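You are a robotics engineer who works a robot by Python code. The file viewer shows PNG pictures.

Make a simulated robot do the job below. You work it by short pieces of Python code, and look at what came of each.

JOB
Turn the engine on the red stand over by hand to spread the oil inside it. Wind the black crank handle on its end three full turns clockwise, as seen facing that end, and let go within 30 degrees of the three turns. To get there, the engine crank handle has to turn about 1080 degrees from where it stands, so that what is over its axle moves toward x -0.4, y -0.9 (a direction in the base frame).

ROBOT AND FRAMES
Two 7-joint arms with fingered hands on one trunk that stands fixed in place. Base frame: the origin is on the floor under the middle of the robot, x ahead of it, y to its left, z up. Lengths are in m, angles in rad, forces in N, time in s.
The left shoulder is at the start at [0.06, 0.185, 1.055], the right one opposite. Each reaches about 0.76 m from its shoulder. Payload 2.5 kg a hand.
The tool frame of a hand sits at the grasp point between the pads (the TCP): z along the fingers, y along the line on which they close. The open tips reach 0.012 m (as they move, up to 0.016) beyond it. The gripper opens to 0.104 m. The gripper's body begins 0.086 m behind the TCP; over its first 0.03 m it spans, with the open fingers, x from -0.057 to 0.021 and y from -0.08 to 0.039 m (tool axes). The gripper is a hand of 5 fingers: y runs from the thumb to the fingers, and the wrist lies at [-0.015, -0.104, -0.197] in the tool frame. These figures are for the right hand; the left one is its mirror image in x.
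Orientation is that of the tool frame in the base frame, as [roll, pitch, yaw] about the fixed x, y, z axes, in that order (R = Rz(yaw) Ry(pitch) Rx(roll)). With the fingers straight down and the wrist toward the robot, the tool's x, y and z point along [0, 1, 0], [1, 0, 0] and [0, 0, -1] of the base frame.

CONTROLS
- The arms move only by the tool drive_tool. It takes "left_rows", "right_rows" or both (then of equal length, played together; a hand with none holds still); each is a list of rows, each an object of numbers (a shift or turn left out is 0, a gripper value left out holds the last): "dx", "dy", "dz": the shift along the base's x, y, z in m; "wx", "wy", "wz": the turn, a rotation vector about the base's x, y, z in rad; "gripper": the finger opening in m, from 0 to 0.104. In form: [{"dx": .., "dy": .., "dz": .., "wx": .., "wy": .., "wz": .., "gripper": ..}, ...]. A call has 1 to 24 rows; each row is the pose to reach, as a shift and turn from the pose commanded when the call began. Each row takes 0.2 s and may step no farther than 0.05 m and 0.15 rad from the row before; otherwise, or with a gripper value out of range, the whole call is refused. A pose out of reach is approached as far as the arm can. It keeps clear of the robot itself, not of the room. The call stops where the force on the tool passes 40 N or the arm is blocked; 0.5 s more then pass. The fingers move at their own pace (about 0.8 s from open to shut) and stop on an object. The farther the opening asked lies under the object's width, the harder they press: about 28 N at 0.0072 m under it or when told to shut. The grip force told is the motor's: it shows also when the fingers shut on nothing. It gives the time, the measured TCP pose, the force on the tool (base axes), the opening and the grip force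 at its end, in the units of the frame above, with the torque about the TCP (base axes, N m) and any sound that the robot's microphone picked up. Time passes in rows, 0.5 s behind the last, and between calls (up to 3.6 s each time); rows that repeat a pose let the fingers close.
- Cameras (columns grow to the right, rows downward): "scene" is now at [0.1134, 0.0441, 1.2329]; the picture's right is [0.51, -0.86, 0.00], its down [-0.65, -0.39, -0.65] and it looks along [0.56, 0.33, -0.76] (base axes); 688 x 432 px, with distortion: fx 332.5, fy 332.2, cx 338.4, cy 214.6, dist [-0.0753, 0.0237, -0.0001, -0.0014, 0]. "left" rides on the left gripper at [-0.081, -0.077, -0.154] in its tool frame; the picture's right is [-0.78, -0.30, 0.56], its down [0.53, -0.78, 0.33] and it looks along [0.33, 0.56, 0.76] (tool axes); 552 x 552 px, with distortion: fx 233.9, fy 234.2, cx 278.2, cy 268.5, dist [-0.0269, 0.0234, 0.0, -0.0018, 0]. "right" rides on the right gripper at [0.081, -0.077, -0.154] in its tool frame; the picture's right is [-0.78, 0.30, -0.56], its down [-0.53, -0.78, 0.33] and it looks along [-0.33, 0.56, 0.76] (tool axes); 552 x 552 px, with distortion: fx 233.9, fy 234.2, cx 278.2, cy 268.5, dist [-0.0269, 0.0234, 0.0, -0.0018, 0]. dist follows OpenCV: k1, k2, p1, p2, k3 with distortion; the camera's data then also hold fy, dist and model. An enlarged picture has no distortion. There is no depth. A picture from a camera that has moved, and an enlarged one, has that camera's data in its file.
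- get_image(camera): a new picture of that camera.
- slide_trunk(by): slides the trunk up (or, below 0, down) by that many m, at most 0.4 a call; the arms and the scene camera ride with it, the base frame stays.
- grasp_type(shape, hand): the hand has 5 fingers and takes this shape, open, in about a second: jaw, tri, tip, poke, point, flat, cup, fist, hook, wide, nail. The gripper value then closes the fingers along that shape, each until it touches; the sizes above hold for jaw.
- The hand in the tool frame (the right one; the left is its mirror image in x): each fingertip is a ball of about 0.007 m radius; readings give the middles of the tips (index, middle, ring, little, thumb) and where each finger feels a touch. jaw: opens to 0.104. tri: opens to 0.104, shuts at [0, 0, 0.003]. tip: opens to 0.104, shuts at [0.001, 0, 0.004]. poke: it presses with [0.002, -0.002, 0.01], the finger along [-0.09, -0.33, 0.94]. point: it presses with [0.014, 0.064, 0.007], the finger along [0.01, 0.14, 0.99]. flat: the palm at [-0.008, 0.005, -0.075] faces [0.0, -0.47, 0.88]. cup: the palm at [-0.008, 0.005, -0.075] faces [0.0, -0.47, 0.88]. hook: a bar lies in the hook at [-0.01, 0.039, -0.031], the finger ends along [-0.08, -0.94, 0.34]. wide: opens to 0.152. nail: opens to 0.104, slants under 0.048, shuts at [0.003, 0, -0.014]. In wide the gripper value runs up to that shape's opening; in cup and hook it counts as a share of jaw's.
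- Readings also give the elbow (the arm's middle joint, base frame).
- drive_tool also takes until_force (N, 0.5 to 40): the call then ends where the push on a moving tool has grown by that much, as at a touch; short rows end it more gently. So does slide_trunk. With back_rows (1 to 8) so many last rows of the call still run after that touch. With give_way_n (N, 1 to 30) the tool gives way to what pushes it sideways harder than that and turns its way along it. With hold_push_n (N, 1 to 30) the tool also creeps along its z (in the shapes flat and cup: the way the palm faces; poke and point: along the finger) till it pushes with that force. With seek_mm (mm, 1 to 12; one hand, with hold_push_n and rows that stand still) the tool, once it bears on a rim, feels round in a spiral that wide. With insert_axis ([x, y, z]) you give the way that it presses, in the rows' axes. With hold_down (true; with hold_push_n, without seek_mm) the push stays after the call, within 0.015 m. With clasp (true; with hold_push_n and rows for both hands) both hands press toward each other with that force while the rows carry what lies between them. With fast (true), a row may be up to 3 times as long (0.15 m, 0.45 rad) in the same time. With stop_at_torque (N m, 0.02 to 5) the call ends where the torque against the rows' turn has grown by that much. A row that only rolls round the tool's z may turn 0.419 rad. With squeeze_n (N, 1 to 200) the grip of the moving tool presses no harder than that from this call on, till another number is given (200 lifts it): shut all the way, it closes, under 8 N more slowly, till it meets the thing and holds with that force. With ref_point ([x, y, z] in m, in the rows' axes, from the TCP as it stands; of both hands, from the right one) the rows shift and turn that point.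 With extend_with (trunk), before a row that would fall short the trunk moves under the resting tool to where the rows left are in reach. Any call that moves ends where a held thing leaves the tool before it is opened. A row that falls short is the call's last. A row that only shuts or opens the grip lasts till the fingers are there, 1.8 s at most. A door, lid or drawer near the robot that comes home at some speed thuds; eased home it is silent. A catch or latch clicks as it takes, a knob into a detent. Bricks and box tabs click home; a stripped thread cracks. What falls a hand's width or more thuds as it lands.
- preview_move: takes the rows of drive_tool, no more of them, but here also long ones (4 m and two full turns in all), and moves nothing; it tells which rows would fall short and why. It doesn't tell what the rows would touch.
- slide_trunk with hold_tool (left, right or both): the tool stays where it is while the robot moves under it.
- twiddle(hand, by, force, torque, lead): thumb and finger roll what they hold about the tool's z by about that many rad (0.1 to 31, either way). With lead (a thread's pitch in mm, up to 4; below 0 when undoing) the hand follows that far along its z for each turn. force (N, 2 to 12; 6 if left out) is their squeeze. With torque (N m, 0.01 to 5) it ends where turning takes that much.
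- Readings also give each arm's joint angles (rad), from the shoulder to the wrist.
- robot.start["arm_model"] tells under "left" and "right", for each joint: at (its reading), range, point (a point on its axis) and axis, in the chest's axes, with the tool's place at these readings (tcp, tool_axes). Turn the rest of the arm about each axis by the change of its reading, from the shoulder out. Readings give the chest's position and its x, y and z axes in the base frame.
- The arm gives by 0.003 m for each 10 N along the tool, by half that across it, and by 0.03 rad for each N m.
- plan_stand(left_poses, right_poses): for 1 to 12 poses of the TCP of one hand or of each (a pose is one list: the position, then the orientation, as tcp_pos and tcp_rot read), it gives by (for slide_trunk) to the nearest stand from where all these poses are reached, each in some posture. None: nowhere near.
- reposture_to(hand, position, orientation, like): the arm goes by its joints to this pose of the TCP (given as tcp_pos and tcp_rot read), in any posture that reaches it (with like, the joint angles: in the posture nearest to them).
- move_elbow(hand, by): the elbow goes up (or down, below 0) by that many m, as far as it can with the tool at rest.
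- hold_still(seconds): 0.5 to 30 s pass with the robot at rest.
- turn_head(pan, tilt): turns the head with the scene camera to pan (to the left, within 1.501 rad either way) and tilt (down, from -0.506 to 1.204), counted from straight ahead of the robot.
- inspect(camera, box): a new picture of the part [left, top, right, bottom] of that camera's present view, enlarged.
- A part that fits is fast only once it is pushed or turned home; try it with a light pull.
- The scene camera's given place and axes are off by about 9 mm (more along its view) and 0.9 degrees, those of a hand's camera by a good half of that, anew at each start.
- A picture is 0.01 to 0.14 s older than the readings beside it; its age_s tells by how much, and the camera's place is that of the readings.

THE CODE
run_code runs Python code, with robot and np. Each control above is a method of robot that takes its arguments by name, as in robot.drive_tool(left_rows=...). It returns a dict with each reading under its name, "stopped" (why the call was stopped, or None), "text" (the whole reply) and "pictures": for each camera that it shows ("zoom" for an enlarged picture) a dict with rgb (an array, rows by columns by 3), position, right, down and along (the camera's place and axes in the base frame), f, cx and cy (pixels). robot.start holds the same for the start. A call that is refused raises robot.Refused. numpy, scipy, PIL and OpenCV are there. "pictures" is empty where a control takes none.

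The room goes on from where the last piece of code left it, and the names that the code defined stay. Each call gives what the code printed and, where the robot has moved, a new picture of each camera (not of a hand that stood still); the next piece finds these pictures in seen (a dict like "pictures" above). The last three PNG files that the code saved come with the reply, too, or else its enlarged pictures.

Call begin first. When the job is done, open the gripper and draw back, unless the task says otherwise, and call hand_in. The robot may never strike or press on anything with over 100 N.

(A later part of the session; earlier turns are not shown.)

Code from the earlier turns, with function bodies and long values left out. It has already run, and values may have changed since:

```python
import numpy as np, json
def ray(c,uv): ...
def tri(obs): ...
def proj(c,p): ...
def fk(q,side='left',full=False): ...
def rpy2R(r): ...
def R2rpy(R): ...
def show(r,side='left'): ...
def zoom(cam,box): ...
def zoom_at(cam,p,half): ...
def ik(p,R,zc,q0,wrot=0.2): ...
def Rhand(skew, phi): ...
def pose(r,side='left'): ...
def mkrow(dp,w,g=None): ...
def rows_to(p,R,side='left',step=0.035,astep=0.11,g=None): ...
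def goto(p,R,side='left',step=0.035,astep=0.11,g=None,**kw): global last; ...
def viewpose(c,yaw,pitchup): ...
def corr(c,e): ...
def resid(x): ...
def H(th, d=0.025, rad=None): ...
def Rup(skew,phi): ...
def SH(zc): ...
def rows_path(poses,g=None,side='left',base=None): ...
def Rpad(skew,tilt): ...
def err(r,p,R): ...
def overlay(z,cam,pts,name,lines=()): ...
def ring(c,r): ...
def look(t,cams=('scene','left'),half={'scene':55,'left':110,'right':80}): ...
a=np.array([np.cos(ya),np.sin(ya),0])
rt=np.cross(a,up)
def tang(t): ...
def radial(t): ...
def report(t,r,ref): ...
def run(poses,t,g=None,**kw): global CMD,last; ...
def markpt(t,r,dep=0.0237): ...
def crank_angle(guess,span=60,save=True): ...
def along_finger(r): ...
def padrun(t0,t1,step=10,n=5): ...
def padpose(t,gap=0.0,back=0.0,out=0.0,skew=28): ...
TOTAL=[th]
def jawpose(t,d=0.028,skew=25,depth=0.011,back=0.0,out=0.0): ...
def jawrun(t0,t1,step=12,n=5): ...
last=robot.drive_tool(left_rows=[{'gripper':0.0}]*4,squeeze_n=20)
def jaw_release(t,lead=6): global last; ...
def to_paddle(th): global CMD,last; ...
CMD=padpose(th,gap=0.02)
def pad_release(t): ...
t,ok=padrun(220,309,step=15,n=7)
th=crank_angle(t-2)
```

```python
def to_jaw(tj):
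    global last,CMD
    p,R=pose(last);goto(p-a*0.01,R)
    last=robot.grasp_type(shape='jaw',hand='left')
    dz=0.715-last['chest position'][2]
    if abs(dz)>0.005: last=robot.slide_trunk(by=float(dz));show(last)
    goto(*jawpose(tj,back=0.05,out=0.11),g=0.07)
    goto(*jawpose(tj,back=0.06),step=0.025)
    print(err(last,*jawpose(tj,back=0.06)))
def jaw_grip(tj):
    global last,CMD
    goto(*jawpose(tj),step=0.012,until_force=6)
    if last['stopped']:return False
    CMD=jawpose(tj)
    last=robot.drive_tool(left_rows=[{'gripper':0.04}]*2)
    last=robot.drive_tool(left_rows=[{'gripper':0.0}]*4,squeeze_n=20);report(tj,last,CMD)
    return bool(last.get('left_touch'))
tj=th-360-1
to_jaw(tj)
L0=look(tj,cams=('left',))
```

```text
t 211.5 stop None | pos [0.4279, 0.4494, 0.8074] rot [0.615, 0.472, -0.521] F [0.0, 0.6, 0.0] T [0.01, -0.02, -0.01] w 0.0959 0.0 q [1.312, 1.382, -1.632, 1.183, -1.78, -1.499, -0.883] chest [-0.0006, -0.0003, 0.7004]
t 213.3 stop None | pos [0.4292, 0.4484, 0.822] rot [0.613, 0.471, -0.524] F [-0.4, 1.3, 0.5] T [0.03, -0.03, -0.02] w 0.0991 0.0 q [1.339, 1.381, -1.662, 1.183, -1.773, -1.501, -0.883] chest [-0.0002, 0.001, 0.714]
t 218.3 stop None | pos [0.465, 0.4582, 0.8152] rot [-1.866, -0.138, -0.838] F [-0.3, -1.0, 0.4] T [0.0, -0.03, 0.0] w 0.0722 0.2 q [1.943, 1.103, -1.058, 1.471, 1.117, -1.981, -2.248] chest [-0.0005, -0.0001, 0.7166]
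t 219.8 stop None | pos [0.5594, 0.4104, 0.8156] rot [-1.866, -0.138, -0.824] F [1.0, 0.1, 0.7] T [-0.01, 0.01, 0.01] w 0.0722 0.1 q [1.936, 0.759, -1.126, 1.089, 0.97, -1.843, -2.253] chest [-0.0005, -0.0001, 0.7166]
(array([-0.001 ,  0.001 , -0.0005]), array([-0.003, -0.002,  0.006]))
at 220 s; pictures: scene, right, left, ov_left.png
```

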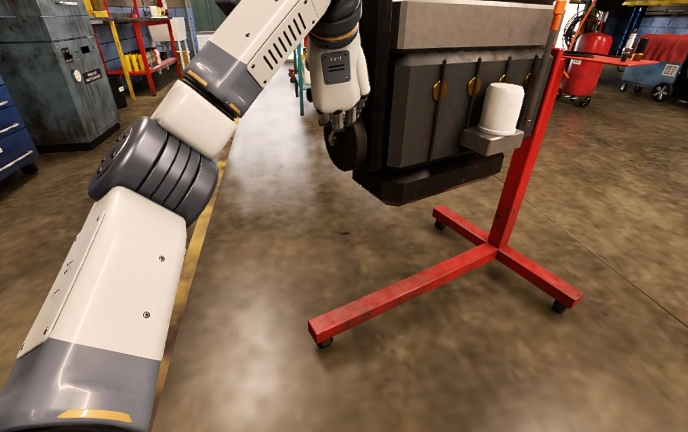

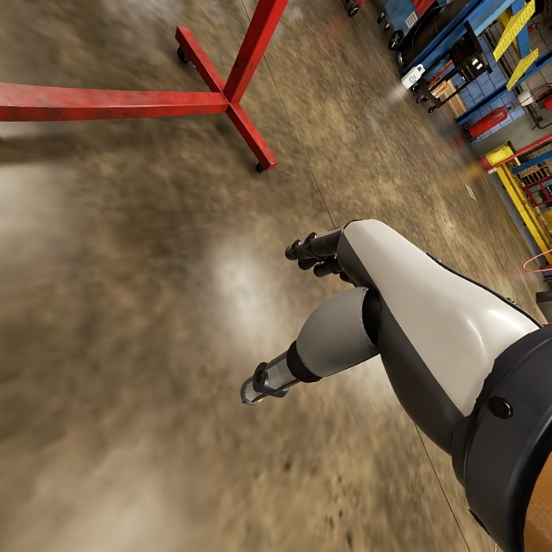

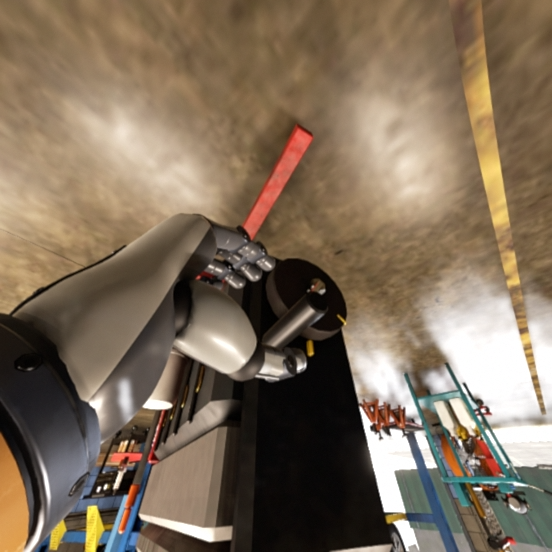

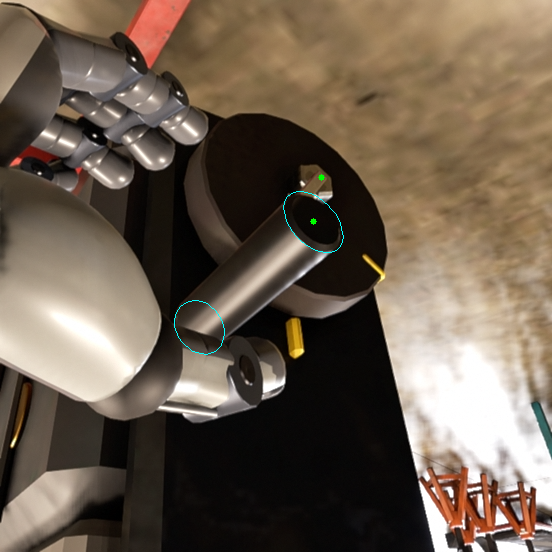

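```python
if jaw_grip(tj):
    t,ok=jawrun(tj,68,step=15,n=7)
    if ok: jaw_release(t,lead=5)
th=crank_angle(t-5);TOTAL.append(720+th);print(TOTAL)
L0=look(th,cams=('scene',))
```

```text
t 222.5 stop None | pos [0.6044, 0.4475, 0.7993] rot [-1.866, -0.13, -0.825] F [-0.5, -1.0, -0.6] T [-0.01, -0.03, -0.03] w 0.0722 0.1 q [1.948, 0.618, -1.157, 0.667, 0.908, -1.635, -2.464] chest [-0.0005, -0.0001, 0.7166]
th -54 stop None F tan -0.5 rad -0.8 ax 0.7 | Ta 0.05 | err mm tan -2.4 rad -3.1 ax 2.3 rot [0.007 0.003 0.002] | w 0.0079 zc 0.7166
    touch [[-0.0069, 0.0124, -0.0132], [0.0121, 0.0079, 0.0009], [0.0286, 0.0136, -0.0003], [0.0436, 0.0067, -0.0067], [0.0, -0.0106, -0.0082]] []
th -40 stop None F tan -19.3 rad -7.1 ax 6.6 | Ta -0.04 | err mm tan -10.1 rad -3.0 ax -0.4 rot [ 0.006 -0.01   0.002] | w 0.0065 zc 0.7167
    touch [[-0.0055, 0.0082, -0.009], [0.0127, 0.0072, 0.0002], [0.0277, 0.011, 0.0008], None, [-0.0008, -0.0119, -0.0081]] []
th -27 stop None F tan -18.4 rad -9.6 ax 5.1 | Ta 0.00 | err mm tan -11.2 rad -4.2 ax 0.0 rot [ 0.012 -0.011  0.003] | w 0.0065 zc 0.7156
    touch [[-0.0056, 0.008, -0.0074], [0.0133, 0.0072, -0.0001], [0.0267, 0.01, -0.0002], None, [-0.0006, -0.0115, -0.008]] []
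th -13 stop None F tan -17.6 rad -8.1 ax 3.4 | Ta -0.01 | err mm tan -12.0 rad -3.0 ax 1.0 rot [ 0.011 -0.016  0.01 ] | w 0.0064 zc 0.7156
    touch [[-0.0054, 0.0081, -0.0087], [0.0122, 0.0069, 0.0001], [0.0265, 0.0099, -0.0003], None, [0.0, -0.0125, -0.0079]] []
th 0 stop None F tan -18.9 rad -4.5 ax -1.7 | Ta -0.00 | err mm tan -14.0 rad -3.6 ax 0.7 rot [ 0.011 -0.019  0.006] | w 0.0064 zc 0.716
    touch [[-0.005, 0.0069, -0.0085], [0.0122, 0.0063, -0.0005], [0.027, 0.0093, 0.0], None, [0.0006, -0.0134, -0.0088]] []
th 14 stop None F tan -17.4 rad -2.0 ax -3.1 | Ta -0.10 | err mm tan -13.7 rad -5.3 ax -0.6 rot [ 0.008 -0.018  0.005] | w 0.0064 zc 0.716
    touch [[-0.0048, 0.0089, -0.013], [0.0139, 0.0049, -0.0009], [0.0265, 0.0082, -0.0005], [0.0402, 0.0032, -0.0076], [0.0003, -0.0128, -0.009]] []
th 27 stop None F tan -17.2 rad -2.9 ax -4.6 | Ta -0.07 | err mm tan -12.9 rad -5.7 ax 1.4 rot [ 0.011 -0.02   0.003] | w 0.0066 zc 0.716
    touch [[-0.0042, 0.0076, -0.0146], [0.0126, 0.0055, -0.0004], [0.0272, 0.008, -0.0016], [0.04, 0.0038, -0.0077], [-0.0008, -0.0141, -0.0108]] []
th 41 stop None F tan -18.4 rad -2.6 ax -5.2 | Ta -0.19 | err mm tan -9.3 rad -6.9 ax 2.6 rot [ 0.008 -0.013  0.004] | w 0.0073 zc 0.7152
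    touch [[-0.0052, 0.0076, -0.0142], [0.0125, 0.0038, -0.002], [0.0288, 0.008, -0.0023], [0.041, 0.0036, -0.0089], [-0.0008, -0.0142, -0.0117]] []
th 54 stop None F tan -20.4 rad -4.3 ax -4.0 | Ta -0.12 | err mm tan -7.5 rad -6.1 ax 2.6 rot [ 0.005 -0.009 -0.002] | w 0.0072 zc 0.7152
    touch [[-0.0052, 0.0069, -0.0144], [0.0125, 0.0039, -0.0021], [0.0283, 0.008, -0.0022], [0.041, 0.0041, -0.0085], [-0.001, -0.0142, -0.0117]] []
th 68 stop None F tan -18.5 rad -7.6 ax -0.7 | Ta -0.20 | err mm tan -5.9 rad -6.1 ax 4.2 rot [ 0.008 -0.005  0.003] | w 0.0079 zc 0.7152
    touch [[-0.0046, 0.0065, -0.0152], [0.0135, 0.0027, -0.0034], [0.0287, 0.0056, -0.0018], [0.0417, 0.004, -0.0099], [-0.0007, -0.0157, -0.0191]] []
th 63 stop None F tan 7.6 rad -8.7 ax 7.7 | Ta 0.10 | err mm tan 3.3 rad -6.2 ax 4.2 rot [0.008 0.002 0.006] | w 0.0073 zc 0.715
    touch [[-0.0087, 0.0116, -0.0171], [0.0124, 0.0069, -0.0021], [0.0285, 0.0097, -0.0003], [0.0421, 0.0069, -0.0096], [0.0004, -0.0102, -0.0125]] []
th 63 stop None F tan -0.6 rad 0.3 ax -0.5 | Ta -0.03 | err mm tan 1.6 rad -0.5 ax 0.9 rot [ 0.001 -0.    -0.002] | w 0.0712 zc 0.7151
    touch None []
th 63 stop None F tan 0.0 rad 0.6 ax -0.5 | Ta -0.04 | err mm tan 2.8 rad -1.7 ax -1.1 rot [-0.     0.001 -0.002] | w 0.0712 zc 0.7151
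    touch None []
mark angle 64.0 score 0.76
[311.84371961208046, 424.145040021082, 667.0591548777629, 784.0108342458199]
at 248 s; pictures: scene, left, ov_scene.png
```

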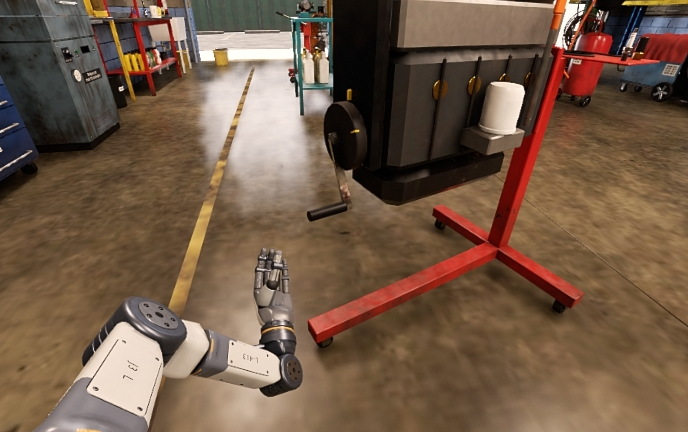

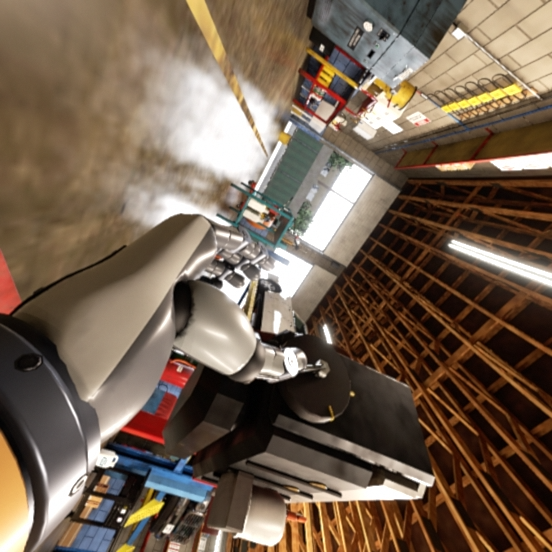

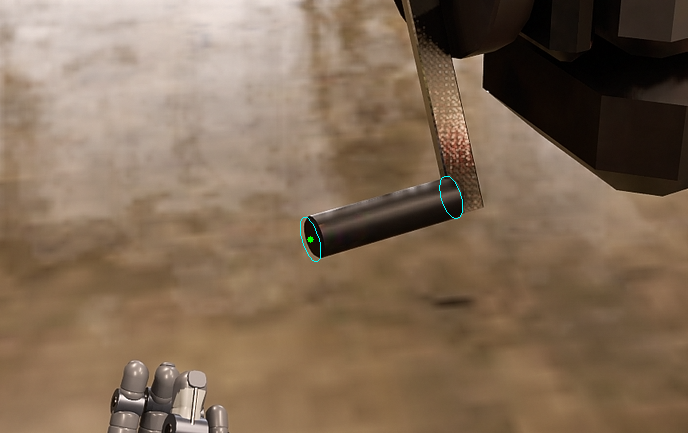

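```python
to_paddle(th)
if not last['stopped']:
    CMD=padpose(th,gap=0.02)
    run([padpose(th,gap=g) for g in np.linspace(0.016,-0.014,10)],th)
    t,ok=padrun(th,220,step=16,n=7)
    print(ok)
    th=crank_angle(t-5)
L0=look(th,cams=('scene',))
```

```text
t 252.8 stop None | pos [0.4888, 0.5464, 0.577] rot [-2.079, -0.474, -0.511] F [0.0, -0.2, 0.5] T [0.02, -0.01, 0.0] w 0.0003 0.0 q [1.456, 1.464, -1.314, 1.45, 1.388, -1.107, -1.972] chest [0.0003, -0.0001, 0.7161]
t 253.5 stop None | pos [0.4878, 0.5451, 0.5677] rot [-2.077, -0.473, -0.512] F [0.3, 0.1, 1.1] T [-0.01, 0.02, -0.01] w 0.0003 0.0 q [1.504, 1.468, -1.375, 1.454, 1.391, -1.098, -1.969] chest [0.0009, -0.0002, 0.7073]
t 254.1 stop None | pos [0.4941, 0.5469, 0.5773] rot [-2.09, -0.477, -0.507] F [0.7, 0.0, 0.2] T [0.0, 0.01, 0.01] w 0.0003 0.2 q [1.524, 1.435, -1.354, 1.407, 1.403, -1.136, -1.99] chest [0.0009, -0.0002, 0.7074]
t 258.6 stop None | pos [0.5909, 0.5089, 0.5762] rot [-2.095, -0.485, -0.504] F [-0.1, 0.0, 0.6] T [0.02, 0.02, 0.01] w 0.0003 0.0 q [1.545, 1.04, -1.33, 1.0, 1.325, -1.138, -2.012] chest [0.0009, -0.0002, 0.7074]
(array([ 0.0018, -0.0005, -0.0014]), array([-0.009, -0.   , -0.001]))
th 64 stop None F tan -9.2 rad 9.0 ax -2.2 | Ta -0.17 | err mm tan -3.3 rad 5.1 ax 3.9 rot [-0.013  0.009 -0.018] | w 0.0003 zc 0.7074
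    touch [[-0.008, 0.0751, -0.0419], [0.0098, 0.0782, -0.0412], [0.0327, 0.0847, -0.0364], None, None] []
th 80 stop None F tan -20.7 rad 10.0 ax -2.4 | Ta -0.47 | err mm tan -10.0 rad 8.5 ax 5.3 rot [-0.03   0.019 -0.039] | w 0.0962 zc 0.7074
    touch [[-0.0083, 0.0729, -0.0404], [0.0103, 0.075, -0.0411], [0.0329, 0.083, -0.0334], None, None] []
    from tips [0.028, 0.037, 0.018, None, None] q [1.529, 0.929, -1.304, 0.689, 1.316, -1.004, -2.29]
th 95 stop None F tan -21.2 rad 11.6 ax 1.4 | Ta -0.25 | err mm tan -11.3 rad 9.8 ax 6.3 rot [-0.022  0.027 -0.031] | w 0.0962 zc 0.7074
    touch [[-0.007, 0.0728, -0.042], [0.0103, 0.0745, -0.0414], [0.0326, 0.0831, -0.0339], None, None] []
    from tips [0.029, 0.039, 0.017, None, None] q [1.499, 0.911, -1.332, 0.644, 1.206, -0.829, -2.306]
th 111 stop None F tan -21.3 rad 12.2 ax 2.7 | Ta -0.16 | err mm tan -11.7 rad 11.0 ax 6.3 rot [-0.019  0.028 -0.023] | w 0.0 zc 0.7077
    touch [[-0.0079, 0.0728, -0.0368], [0.0108, 0.0749, -0.0409], [0.0331, 0.0827, -0.0329], None, None] []
    from tips [0.026, 0.037, 0.017, None, None] q [1.482, 0.88, -1.363, 0.564, 1.084, -0.648, -2.302]
th 126 stop None F tan -21.7 rad 9.7 ax 4.9 | Ta -0.09 | err mm tan -13.4 rad 11.1 ax 7.8 rot [-0.014  0.03  -0.018] | w 0.0 zc 0.7077
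    touch [None, [0.01, 0.0771, -0.0402], [0.031, 0.0836, -0.0341], None, None] []
    from tips [None, 0.036, 0.017, None, None] q [1.475, 0.843, -1.403, 0.475, 0.922, -0.466, -2.239]
th 142 stop None F tan -22.2 rad 9.6 ax 4.6 | Ta -0.11 | err mm tan -14.0 rad 9.8 ax 6.4 rot [-0.001  0.03  -0.008] | w 0.0961 zc 0.7078
    touch [None, [0.0103, 0.0792, -0.0386], [0.0327, 0.0901, -0.0293], None, None] []
    from tips [None, 0.033, 0.008, None, None] q [1.47, 0.824, -1.442, 0.419, 0.567, -0.318, -1.981]
th 158 stop None F tan -22.6 rad 11.0 ax 3.6 | Ta -0.11 | err mm tan -16.4 rad 5.2 ax 4.2 rot [-0.006  0.035 -0.009] | w 0.0961 zc 0.7073
    touch [None, [0.01, 0.0839, -0.0339], [0.0333, 0.0941, -0.0233], None, None] []
    from tips [None, 0.027, 0.002, None, None] q [1.428, 0.836, -1.326, 0.431, -0.051, -0.258, -1.566]
th 173 stop None F tan -24.1 rad 9.9 ax 5.1 | Ta -0.06 | err mm tan -17.3 rad 4.6 ax 3.6 rot [-0.004  0.043 -0.003] | w 0.0961 zc 0.7073
    touch [None, [0.01, 0.0882, -0.0327], [0.0329, 0.0962, -0.0236], None, None] []
    from tips [None, 0.023, 0.001, None, None] q [1.391, 0.81, -1.162, 0.382, -0.805, -0.248, -1.065]
th 189 stop None F tan -21.4 rad -3.6 ax -2.2 | Ta -0.82 | err mm tan -17.6 rad 4.4 ax 3.2 rot [-0.017  0.059 -0.002] | w 0.0961 zc 0.7073
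    touch [None, [0.0102, 0.0875, -0.0291], [0.0319, 0.0952, -0.0208], None, None] []
    from tips [None, 0.02, -0.0, None, None] q [1.436, 0.792, -1.236, 0.326, -1.25, -0.3, -0.667]
th 204 stop None F tan -21.8 rad -1.1 ax -1.9 | Ta -0.51 | err mm tan -17.1 rad 0.9 ax 2.6 rot [-0.014  0.049  0.005] | w 0.0961 zc 0.7073
    touch [None, [0.0091, 0.0866, -0.0302], [0.0322, 0.095, -0.0207], None, None] []
    from tips [None, 0.023, 0.0, None, None] q [1.436, 0.827, -1.286, 0.398, -1.367, -0.438, -0.599]
th 220 stop None F tan -21.0 rad -7.3 ax -4.4 | Ta -0.76 | err mm tan -17.8 rad -3.2 ax 0.3 rot [-0.021  0.055  0.015] | w 0.0961 zc 0.7073
    touch [None, [0.0103, 0.0776, -0.0278], [0.0323, 0.0887, -0.0167], None, None] []
    from tips [None, 0.028, 0.001, None, None] q [1.44, 0.836, -1.342, 0.422, -1.484, -0.583, -0.543]
True
mark angle 218.4 score 0.37
at 280 s; pictures: scene, right, left, ov_scene.png
```

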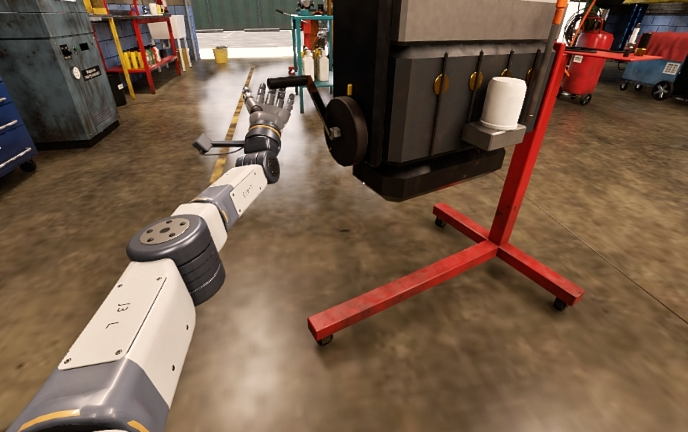

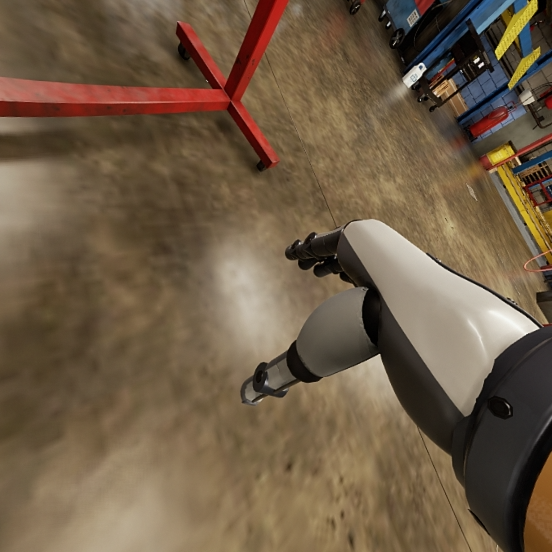

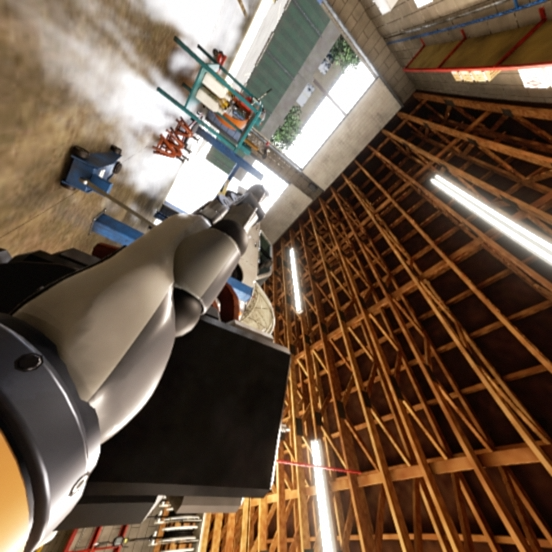

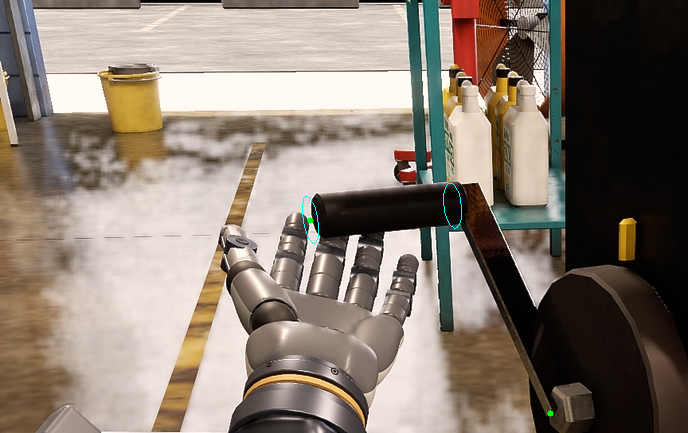

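```python
print(last['left_fingertips'])
t,ok=padrun(220,309,step=15,n=7)
print(last['left_fingertips'])
if ok: pad_release(t)
th=crank_angle(t-2);TOTAL.append(720+th);print(TOTAL)
L0=look(th,cams=('scene',))
```

```text
[[-0.0123, 0.0956, -0.0244], [0.0105, 0.103, -0.0151], [0.0328, 0.0918, -0.0185], [0.0551, 0.0759, -0.0373], [-0.0412, 0.0558, -0.0463]]
th 235 stop None F tan -20.5 rad -10.6 ax -7.2 | Ta -0.91 | err mm tan -20.5 rad -3.3 ax 0.5 rot [-0.017  0.062  0.028] | w 0.0 zc 0.7073
    touch [None, [0.01, 0.082, -0.0381], [0.033, 0.0899, -0.0262], None, None] []
    from tips [None, 0.03, 0.007, None, None] q [1.447, 0.805, -1.405, 0.368, -1.606, -0.74, -0.492]
th 250 stop None F tan -18.8 rad -5.5 ax -2.5 | Ta -0.32 | err mm tan -11.3 rad -3.3 ax -3.0 rot [-0.011  0.032  0.033] | w 0.096 zc 0.7081
    touch [None, [0.0098, 0.0794, -0.0382], [0.0333, 0.0894, -0.026], None, None] []
    from tips [None, 0.033, 0.007, None, None] q [1.408, 0.864, -1.401, 0.518, -1.639, -0.922, -0.609]
th 264 stop None F tan -19.2 rad -9.7 ax -2.9 | Ta -0.46 | err mm tan -12.6 rad -4.6 ax -3.2 rot [-0.022  0.03   0.038] | w 0.096 zc 0.7081
    touch [None, [0.0096, 0.0797, -0.0367], [0.0324, 0.0878, -0.0281], None, None] []
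    from tips [None, 0.031, 0.01, None, None] q [1.375, 0.894, -1.417, 0.597, -1.698, -1.066, -0.682]
th 279 stop None F tan -18.3 rad -8.1 ax -3.1 | Ta -0.28 | err mm tan -11.1 rad -4.5 ax -5.0 rot [-0.021  0.014  0.036] | w 0.096 zc 0.7081
    touch [None, [0.0093, 0.0786, -0.0382], [0.0326, 0.0885, -0.028], None, None] []
    from tips [None, 0.033, 0.009, None, None] q [1.337, 0.908, -1.436, 0.644, -1.77, -1.223, -0.75]
th 294 stop None F tan -20.0 rad -11.8 ax -2.8 | Ta -0.30 | err mm tan -9.4 rad -3.6 ax -4.2 rot [-0.022  0.001  0.037] | w 0.096 zc 0.7081
    touch [None, [0.0097, 0.0779, -0.039], [0.0323, 0.0883, -0.0284], None, None] []
    from tips [None, 0.033, 0.011, None, None] q [1.3, 0.88, -1.464, 0.602, -1.857, -1.388, -0.796]
th 309 stop None F tan -17.2 rad -13.4 ax -3.6 | Ta -0.36 | err mm tan -9.4 rad -5.0 ax -5.4 rot [-0.024 -0.005  0.042] | w 0.096 zc 0.7081
    touch [None, [0.0097, 0.0767, -0.0398], [0.032, 0.0876, -0.0288], None, None] []
    from tips [None, 0.035, 0.011, None, None] q [1.271, 0.749, -1.501, 0.332, -1.955, -1.595, -0.763]
[[-0.0123, 0.0956, -0.0244], [0.0099, 0.1068, -0.0207], [0.0325, 0.0961, -0.0224], [0.0551, 0.0759, -0.0373], [-0.0412, 0.0558, -0.0463]]
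th 296 stop None F tan 0.3 rad -0.6 ax -0.2 | Ta -0.01 | err mm tan 0.9 rad -0.8 ax 1.0 rot [-0.007  0.005 -0.002] | w 0.096 zc 0.7082
    touch None []
th 296 stop None F tan 0.2 rad 0.2 ax -0.5 | Ta -0.01 | err mm tan -1.6 rad -0.2 ax 1.5 rot [-0.006  0.008 -0.001] | w 0.096 zc 0.7082
    touch None []
mark angle 308.7 score 0.54
[311.84371961208046, 424.145040021082, 667.0591548777629, 784.0108342458199, 1028.6857902321926]
at 295 s; pictures: scene, left, ov_scene.png
```

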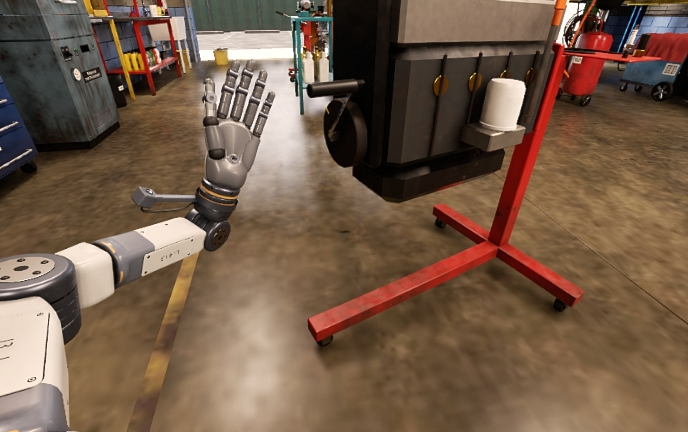

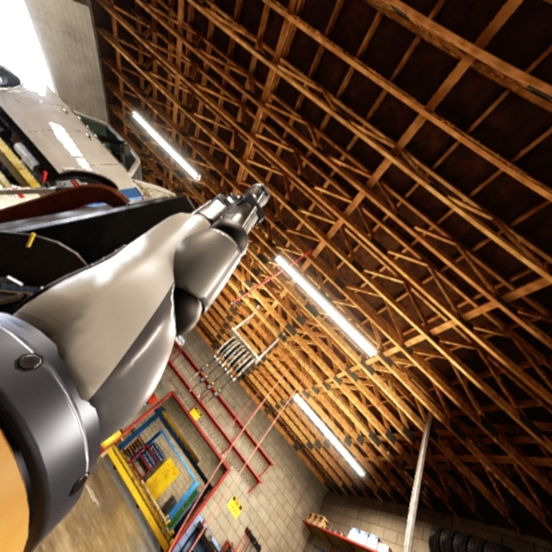

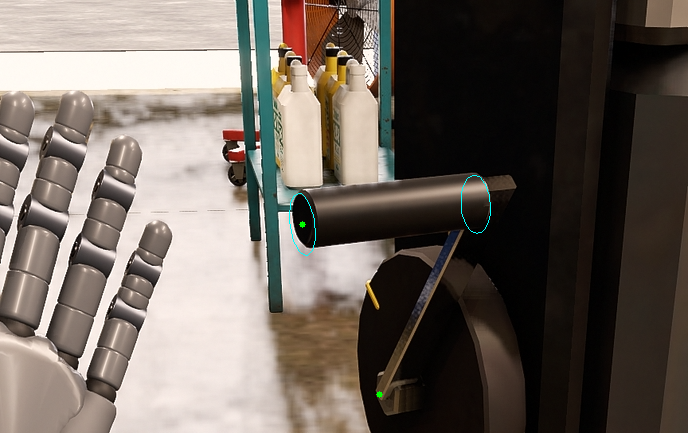

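```python
tj=th-360-1
to_jaw(tj)
if not last['stopped'] and jaw_grip(tj):
    t,ok=jawrun(tj,8,step=15,n=7)
    if ok: jaw_release(t,lead=6)
th=crank_angle(0);TOTAL.append(1080+th);print(TOTAL)
L0=look(th,cams=('scene',))
```

```text
t 295.8 stop None | pos [0.4265, 0.4505, 0.8065] rot [0.605, 0.48, -0.531] F [-0.1, 0.2, 0.2] T [-0.01, 0.0, -0.02] w 0.096 0.0 q [1.141, 1.382, -1.442, 1.18, -1.82, -1.484, -0.866] chest [-0.0007, -0.0007, 0.7082]
t 297.5 stop None | pos [0.428, 0.4511, 0.8144] rot [0.604, 0.477, -0.534] F [0.1, 0.3, -0.1] T [-0.02, -0.01, 0.0] w 0.1016 0.0 q [1.21, 1.384, -1.52, 1.182, -1.803, -1.489, -0.867] chest [0.0007, -0.0003, 0.7111]
t 302.4 stop None | pos [0.4625, 0.4582, 0.8108] rot [-1.861, -0.135, -0.835] F [0.0, -0.1, 0.4] T [-0.02, 0.0, -0.02] w 0.0722 0.0 q [1.854, 1.096, -0.944, 1.504, 1.066, -2.016, -2.251] chest [0.0001, 0.0004, 0.7162]
t 303.8 stop None | pos [0.5609, 0.4051, 0.813] rot [-1.861, -0.131, -0.829] F [-0.3, -0.4, 0.0] T [-0.01, 0.02, 0.0] w 0.0722 0.1 q [1.948, 0.749, -1.15, 1.093, 0.983, -1.843, -2.241] chest [-0.0011, 0.0014, 0.7137]
(array([ 0.0019, -0.0012, -0.0004]), array([0.002, 0.001, 0.002]))
t 306.6 stop None | pos [0.603, 0.444, 0.7961] rot [-1.861, -0.133, -0.83] F [0.3, -0.4, 0.1] T [0.0, -0.01, 0.03] w 0.0722 0.0 q [1.948, 0.642, -1.173, 0.724, 0.929, -1.648, -2.438] chest [-0.0011, 0.0014, 0.7137]
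th -52 stop None F tan -1.4 rad -1.3 ax 0.9 | Ta 0.02 | err mm tan -1.9 rad -1.6 ax -0.6 rot [0.006 0.001 0.001] | w 0.0087 zc 0.7137
    touch [[-0.0053, 0.0125, -0.0136], [0.013, 0.0098, 0.0008], [0.0281, 0.0127, 0.0003], [0.0409, 0.006, -0.0062], [-0.0003, -0.0097, -0.007]] []
th -40 stop None F tan -18.7 rad -8.6 ax 1.7 | Ta -0.07 | err mm tan -9.2 rad -3.6 ax -0.7 rot [ 0.007 -0.011  0.005] | w 0.0069 zc 0.7137
    touch [[-0.0052, 0.0081, -0.007], [0.0135, 0.0089, 0.0004], [0.0271, 0.0095, -0.0002], None, [-0.0008, -0.0131, -0.0077]] []
th -28 stop None F tan -18.0 rad -8.5 ax 2.1 | Ta -0.00 | err mm tan -10.7 rad -2.9 ax -1.9 rot [ 0.004 -0.012  0.001] | w 0.0065 zc 0.7137
    touch [[-0.0043, 0.0087, -0.0066], [0.0133, 0.0078, 0.0008], [0.0277, 0.0105, -0.0002], None, [0.0002, -0.0117, -0.007]] []
th -16 stop None F tan -17.9 rad -8.5 ax 0.6 | Ta -0.05 | err mm tan -11.7 rad -4.4 ax -2.1 rot [ 0.004 -0.02   0.008] | w 0.0065 zc 0.7137
    touch [[-0.0055, 0.008, -0.007], [0.0124, 0.0084, 0.0013], [0.0279, 0.0096, 0.0008], None, [0.0, -0.0132, -0.0074]] []
th -4 stop None F tan -18.0 rad -8.0 ax -0.7 | Ta -0.03 | err mm tan -14.4 rad -2.6 ax -0.7 rot [ 0.004 -0.021  0.007] | w 0.0065 zc 0.717
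    touch [[-0.0047, 0.0082, -0.0067], [0.0133, 0.0072, 0.0012], [0.0267, 0.0099, -0.0001], None, [0.0004, -0.0128, -0.007]] []
th 8 stop None F tan -18.8 rad -4.5 ax -2.6 | Ta -0.02 | err mm tan -13.1 rad -3.1 ax -1.7 rot [ 0.009 -0.023  0.008] | w 0.0064 zc 0.717
    touch [[-0.004, 0.0078, -0.0078], [0.0131, 0.0073, 0.0004], [0.0282, 0.0102, -0.0015], None, [0.0, -0.0127, -0.0075]] []
th 2 stop None F tan 0.1 rad -5.6 ax 1.0 | Ta 0.06 | err mm tan -1.3 rad -3.5 ax -0.5 rot [ 0.004  0.002 -0.002] | w 0.0076 zc 0.7178
    touch [[-0.0061, 0.0123, -0.0123], [0.0137, 0.0083, -0.0001], [0.0276, 0.0122, -0.0013], [0.0419, 0.0056, -0.0072], [0.0001, -0.01, -0.0086]] []
th 2 stop None F tan 0.0 rad -0.6 ax -0.1 | Ta 0.02 | err mm tan 0.3 rad 0.8 ax -0.6 rot [ 0.002  0.002 -0.003] | w 0.0716 zc 0.718
    touch None []
th 2 stop None F tan -0.5 rad 0.1 ax -0.1 | Ta -0.01 | err mm tan -0.5 rad 0.8 ax 0.2 rot [ 0.002  0.004 -0.004] | w 0.0716 zc 0.718
    touch None []
mark angle 1.9 score 0.75
[311.84371961208046, 424.145040021082, 667.0591548777629, 784.0108342458199, 1028.6857902321926, 1081.8999145288349]
at 325 s; pictures: scene, right, left, ov_scene.png
```

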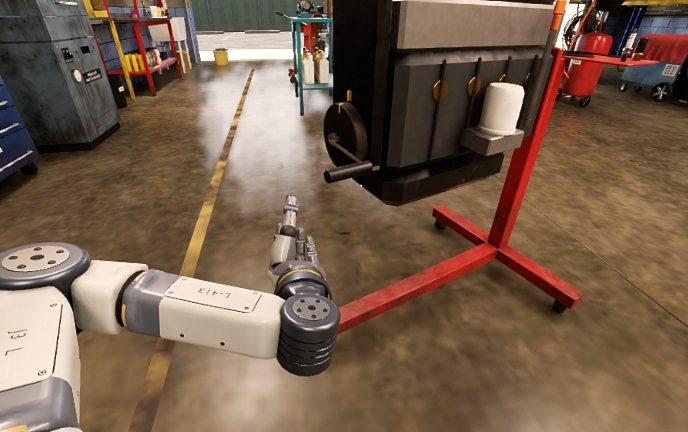

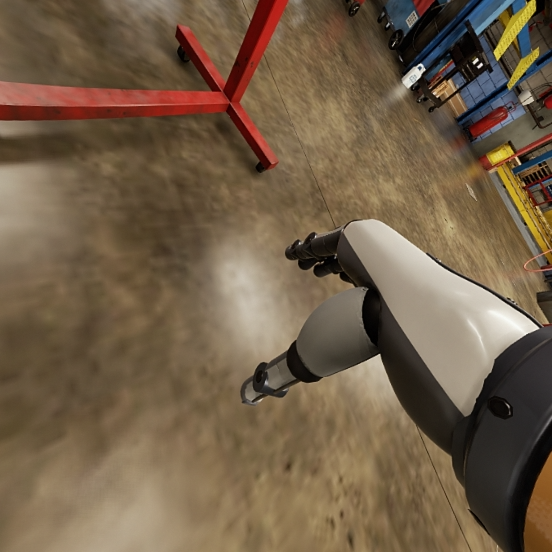

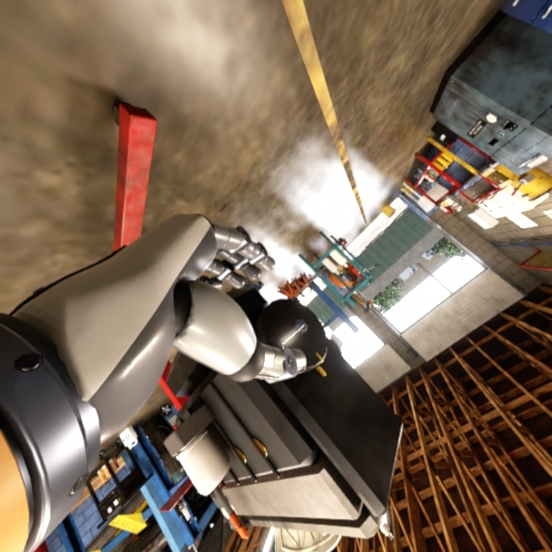

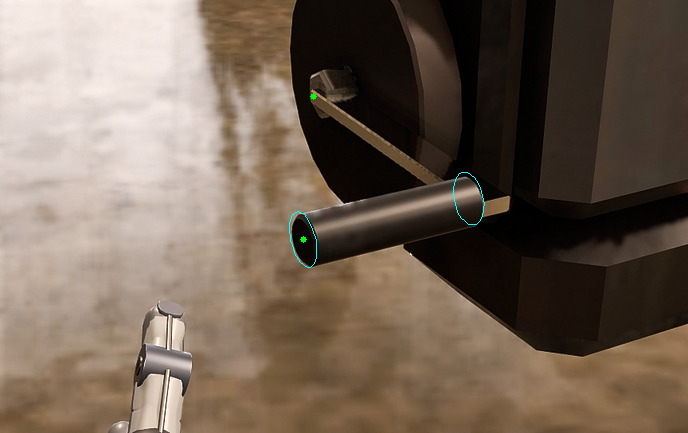

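```python
p,R=pose(last)
goto(p-a*0.10-rt*0.05,R,g=0.104)
last=robot.hold_still(seconds=4);show(last)
print(1080+crank_angle(0))
zf=zoom('scene',[300,60,420,210])
```

```text
t 326.1 stop None | pos [0.3661, 0.4756, 0.6516] rot [-1.115, 0.206, -0.809] F [0.2, -0.1, 0.3] T [-0.01, 0.07, 0.03] w 0.0948 0.1 q [1.257, 1.843, -1.609, 2.489, -0.072, -1.433, -1.527] chest [0.0, -0.0003, 0.7117]
t 330.3 stop None | pos [0.3662, 0.4756, 0.6517] rot [-1.113, 0.207, -0.807] F [-0.7, -0.1, 0.3] T [0.01, 0.0, 0.03] w 0.0949 0.1 q [1.257, 1.84, -1.609, 2.487, -0.072, -1.436, -1.527] chest [0.0, -0.0003, 0.712]
mark angle 2.0 score 0.71
1082.0159449334296
at 332 s; pictures: scene, left, 345_zoom.png, 346_zoom.png
```

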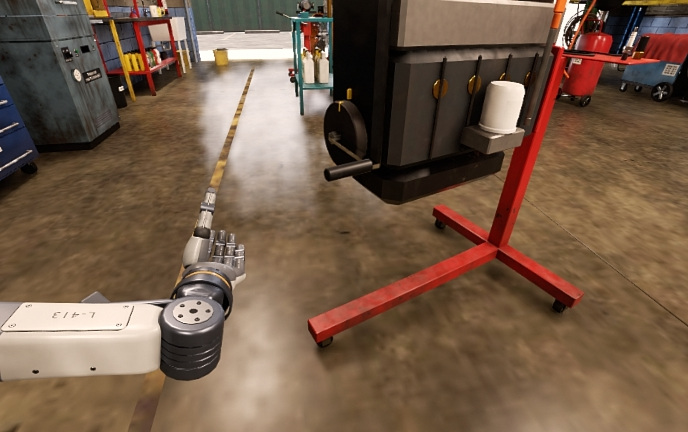

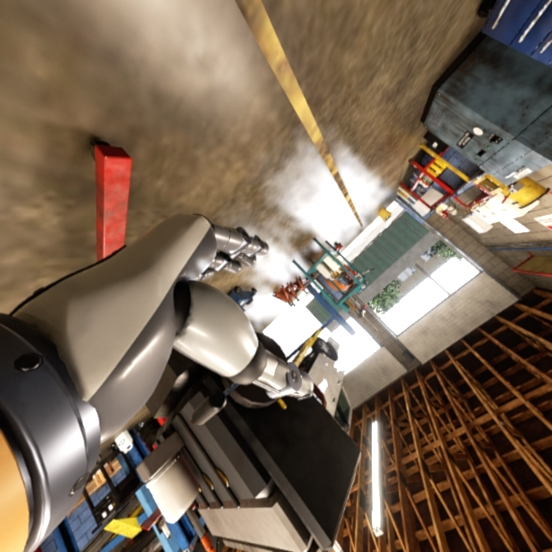

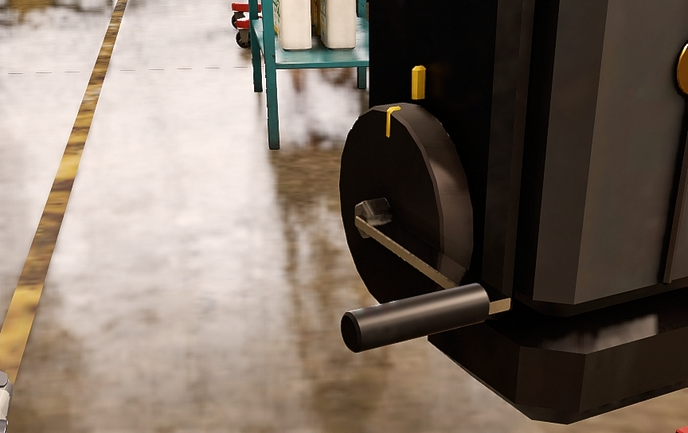

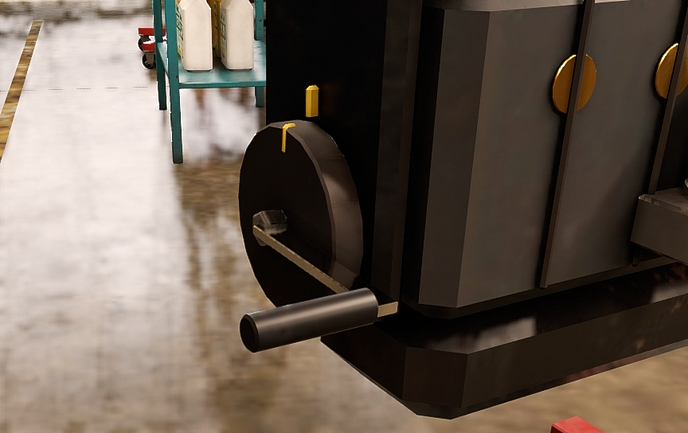

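Request:
hand_in()

```text
Handed in.
```

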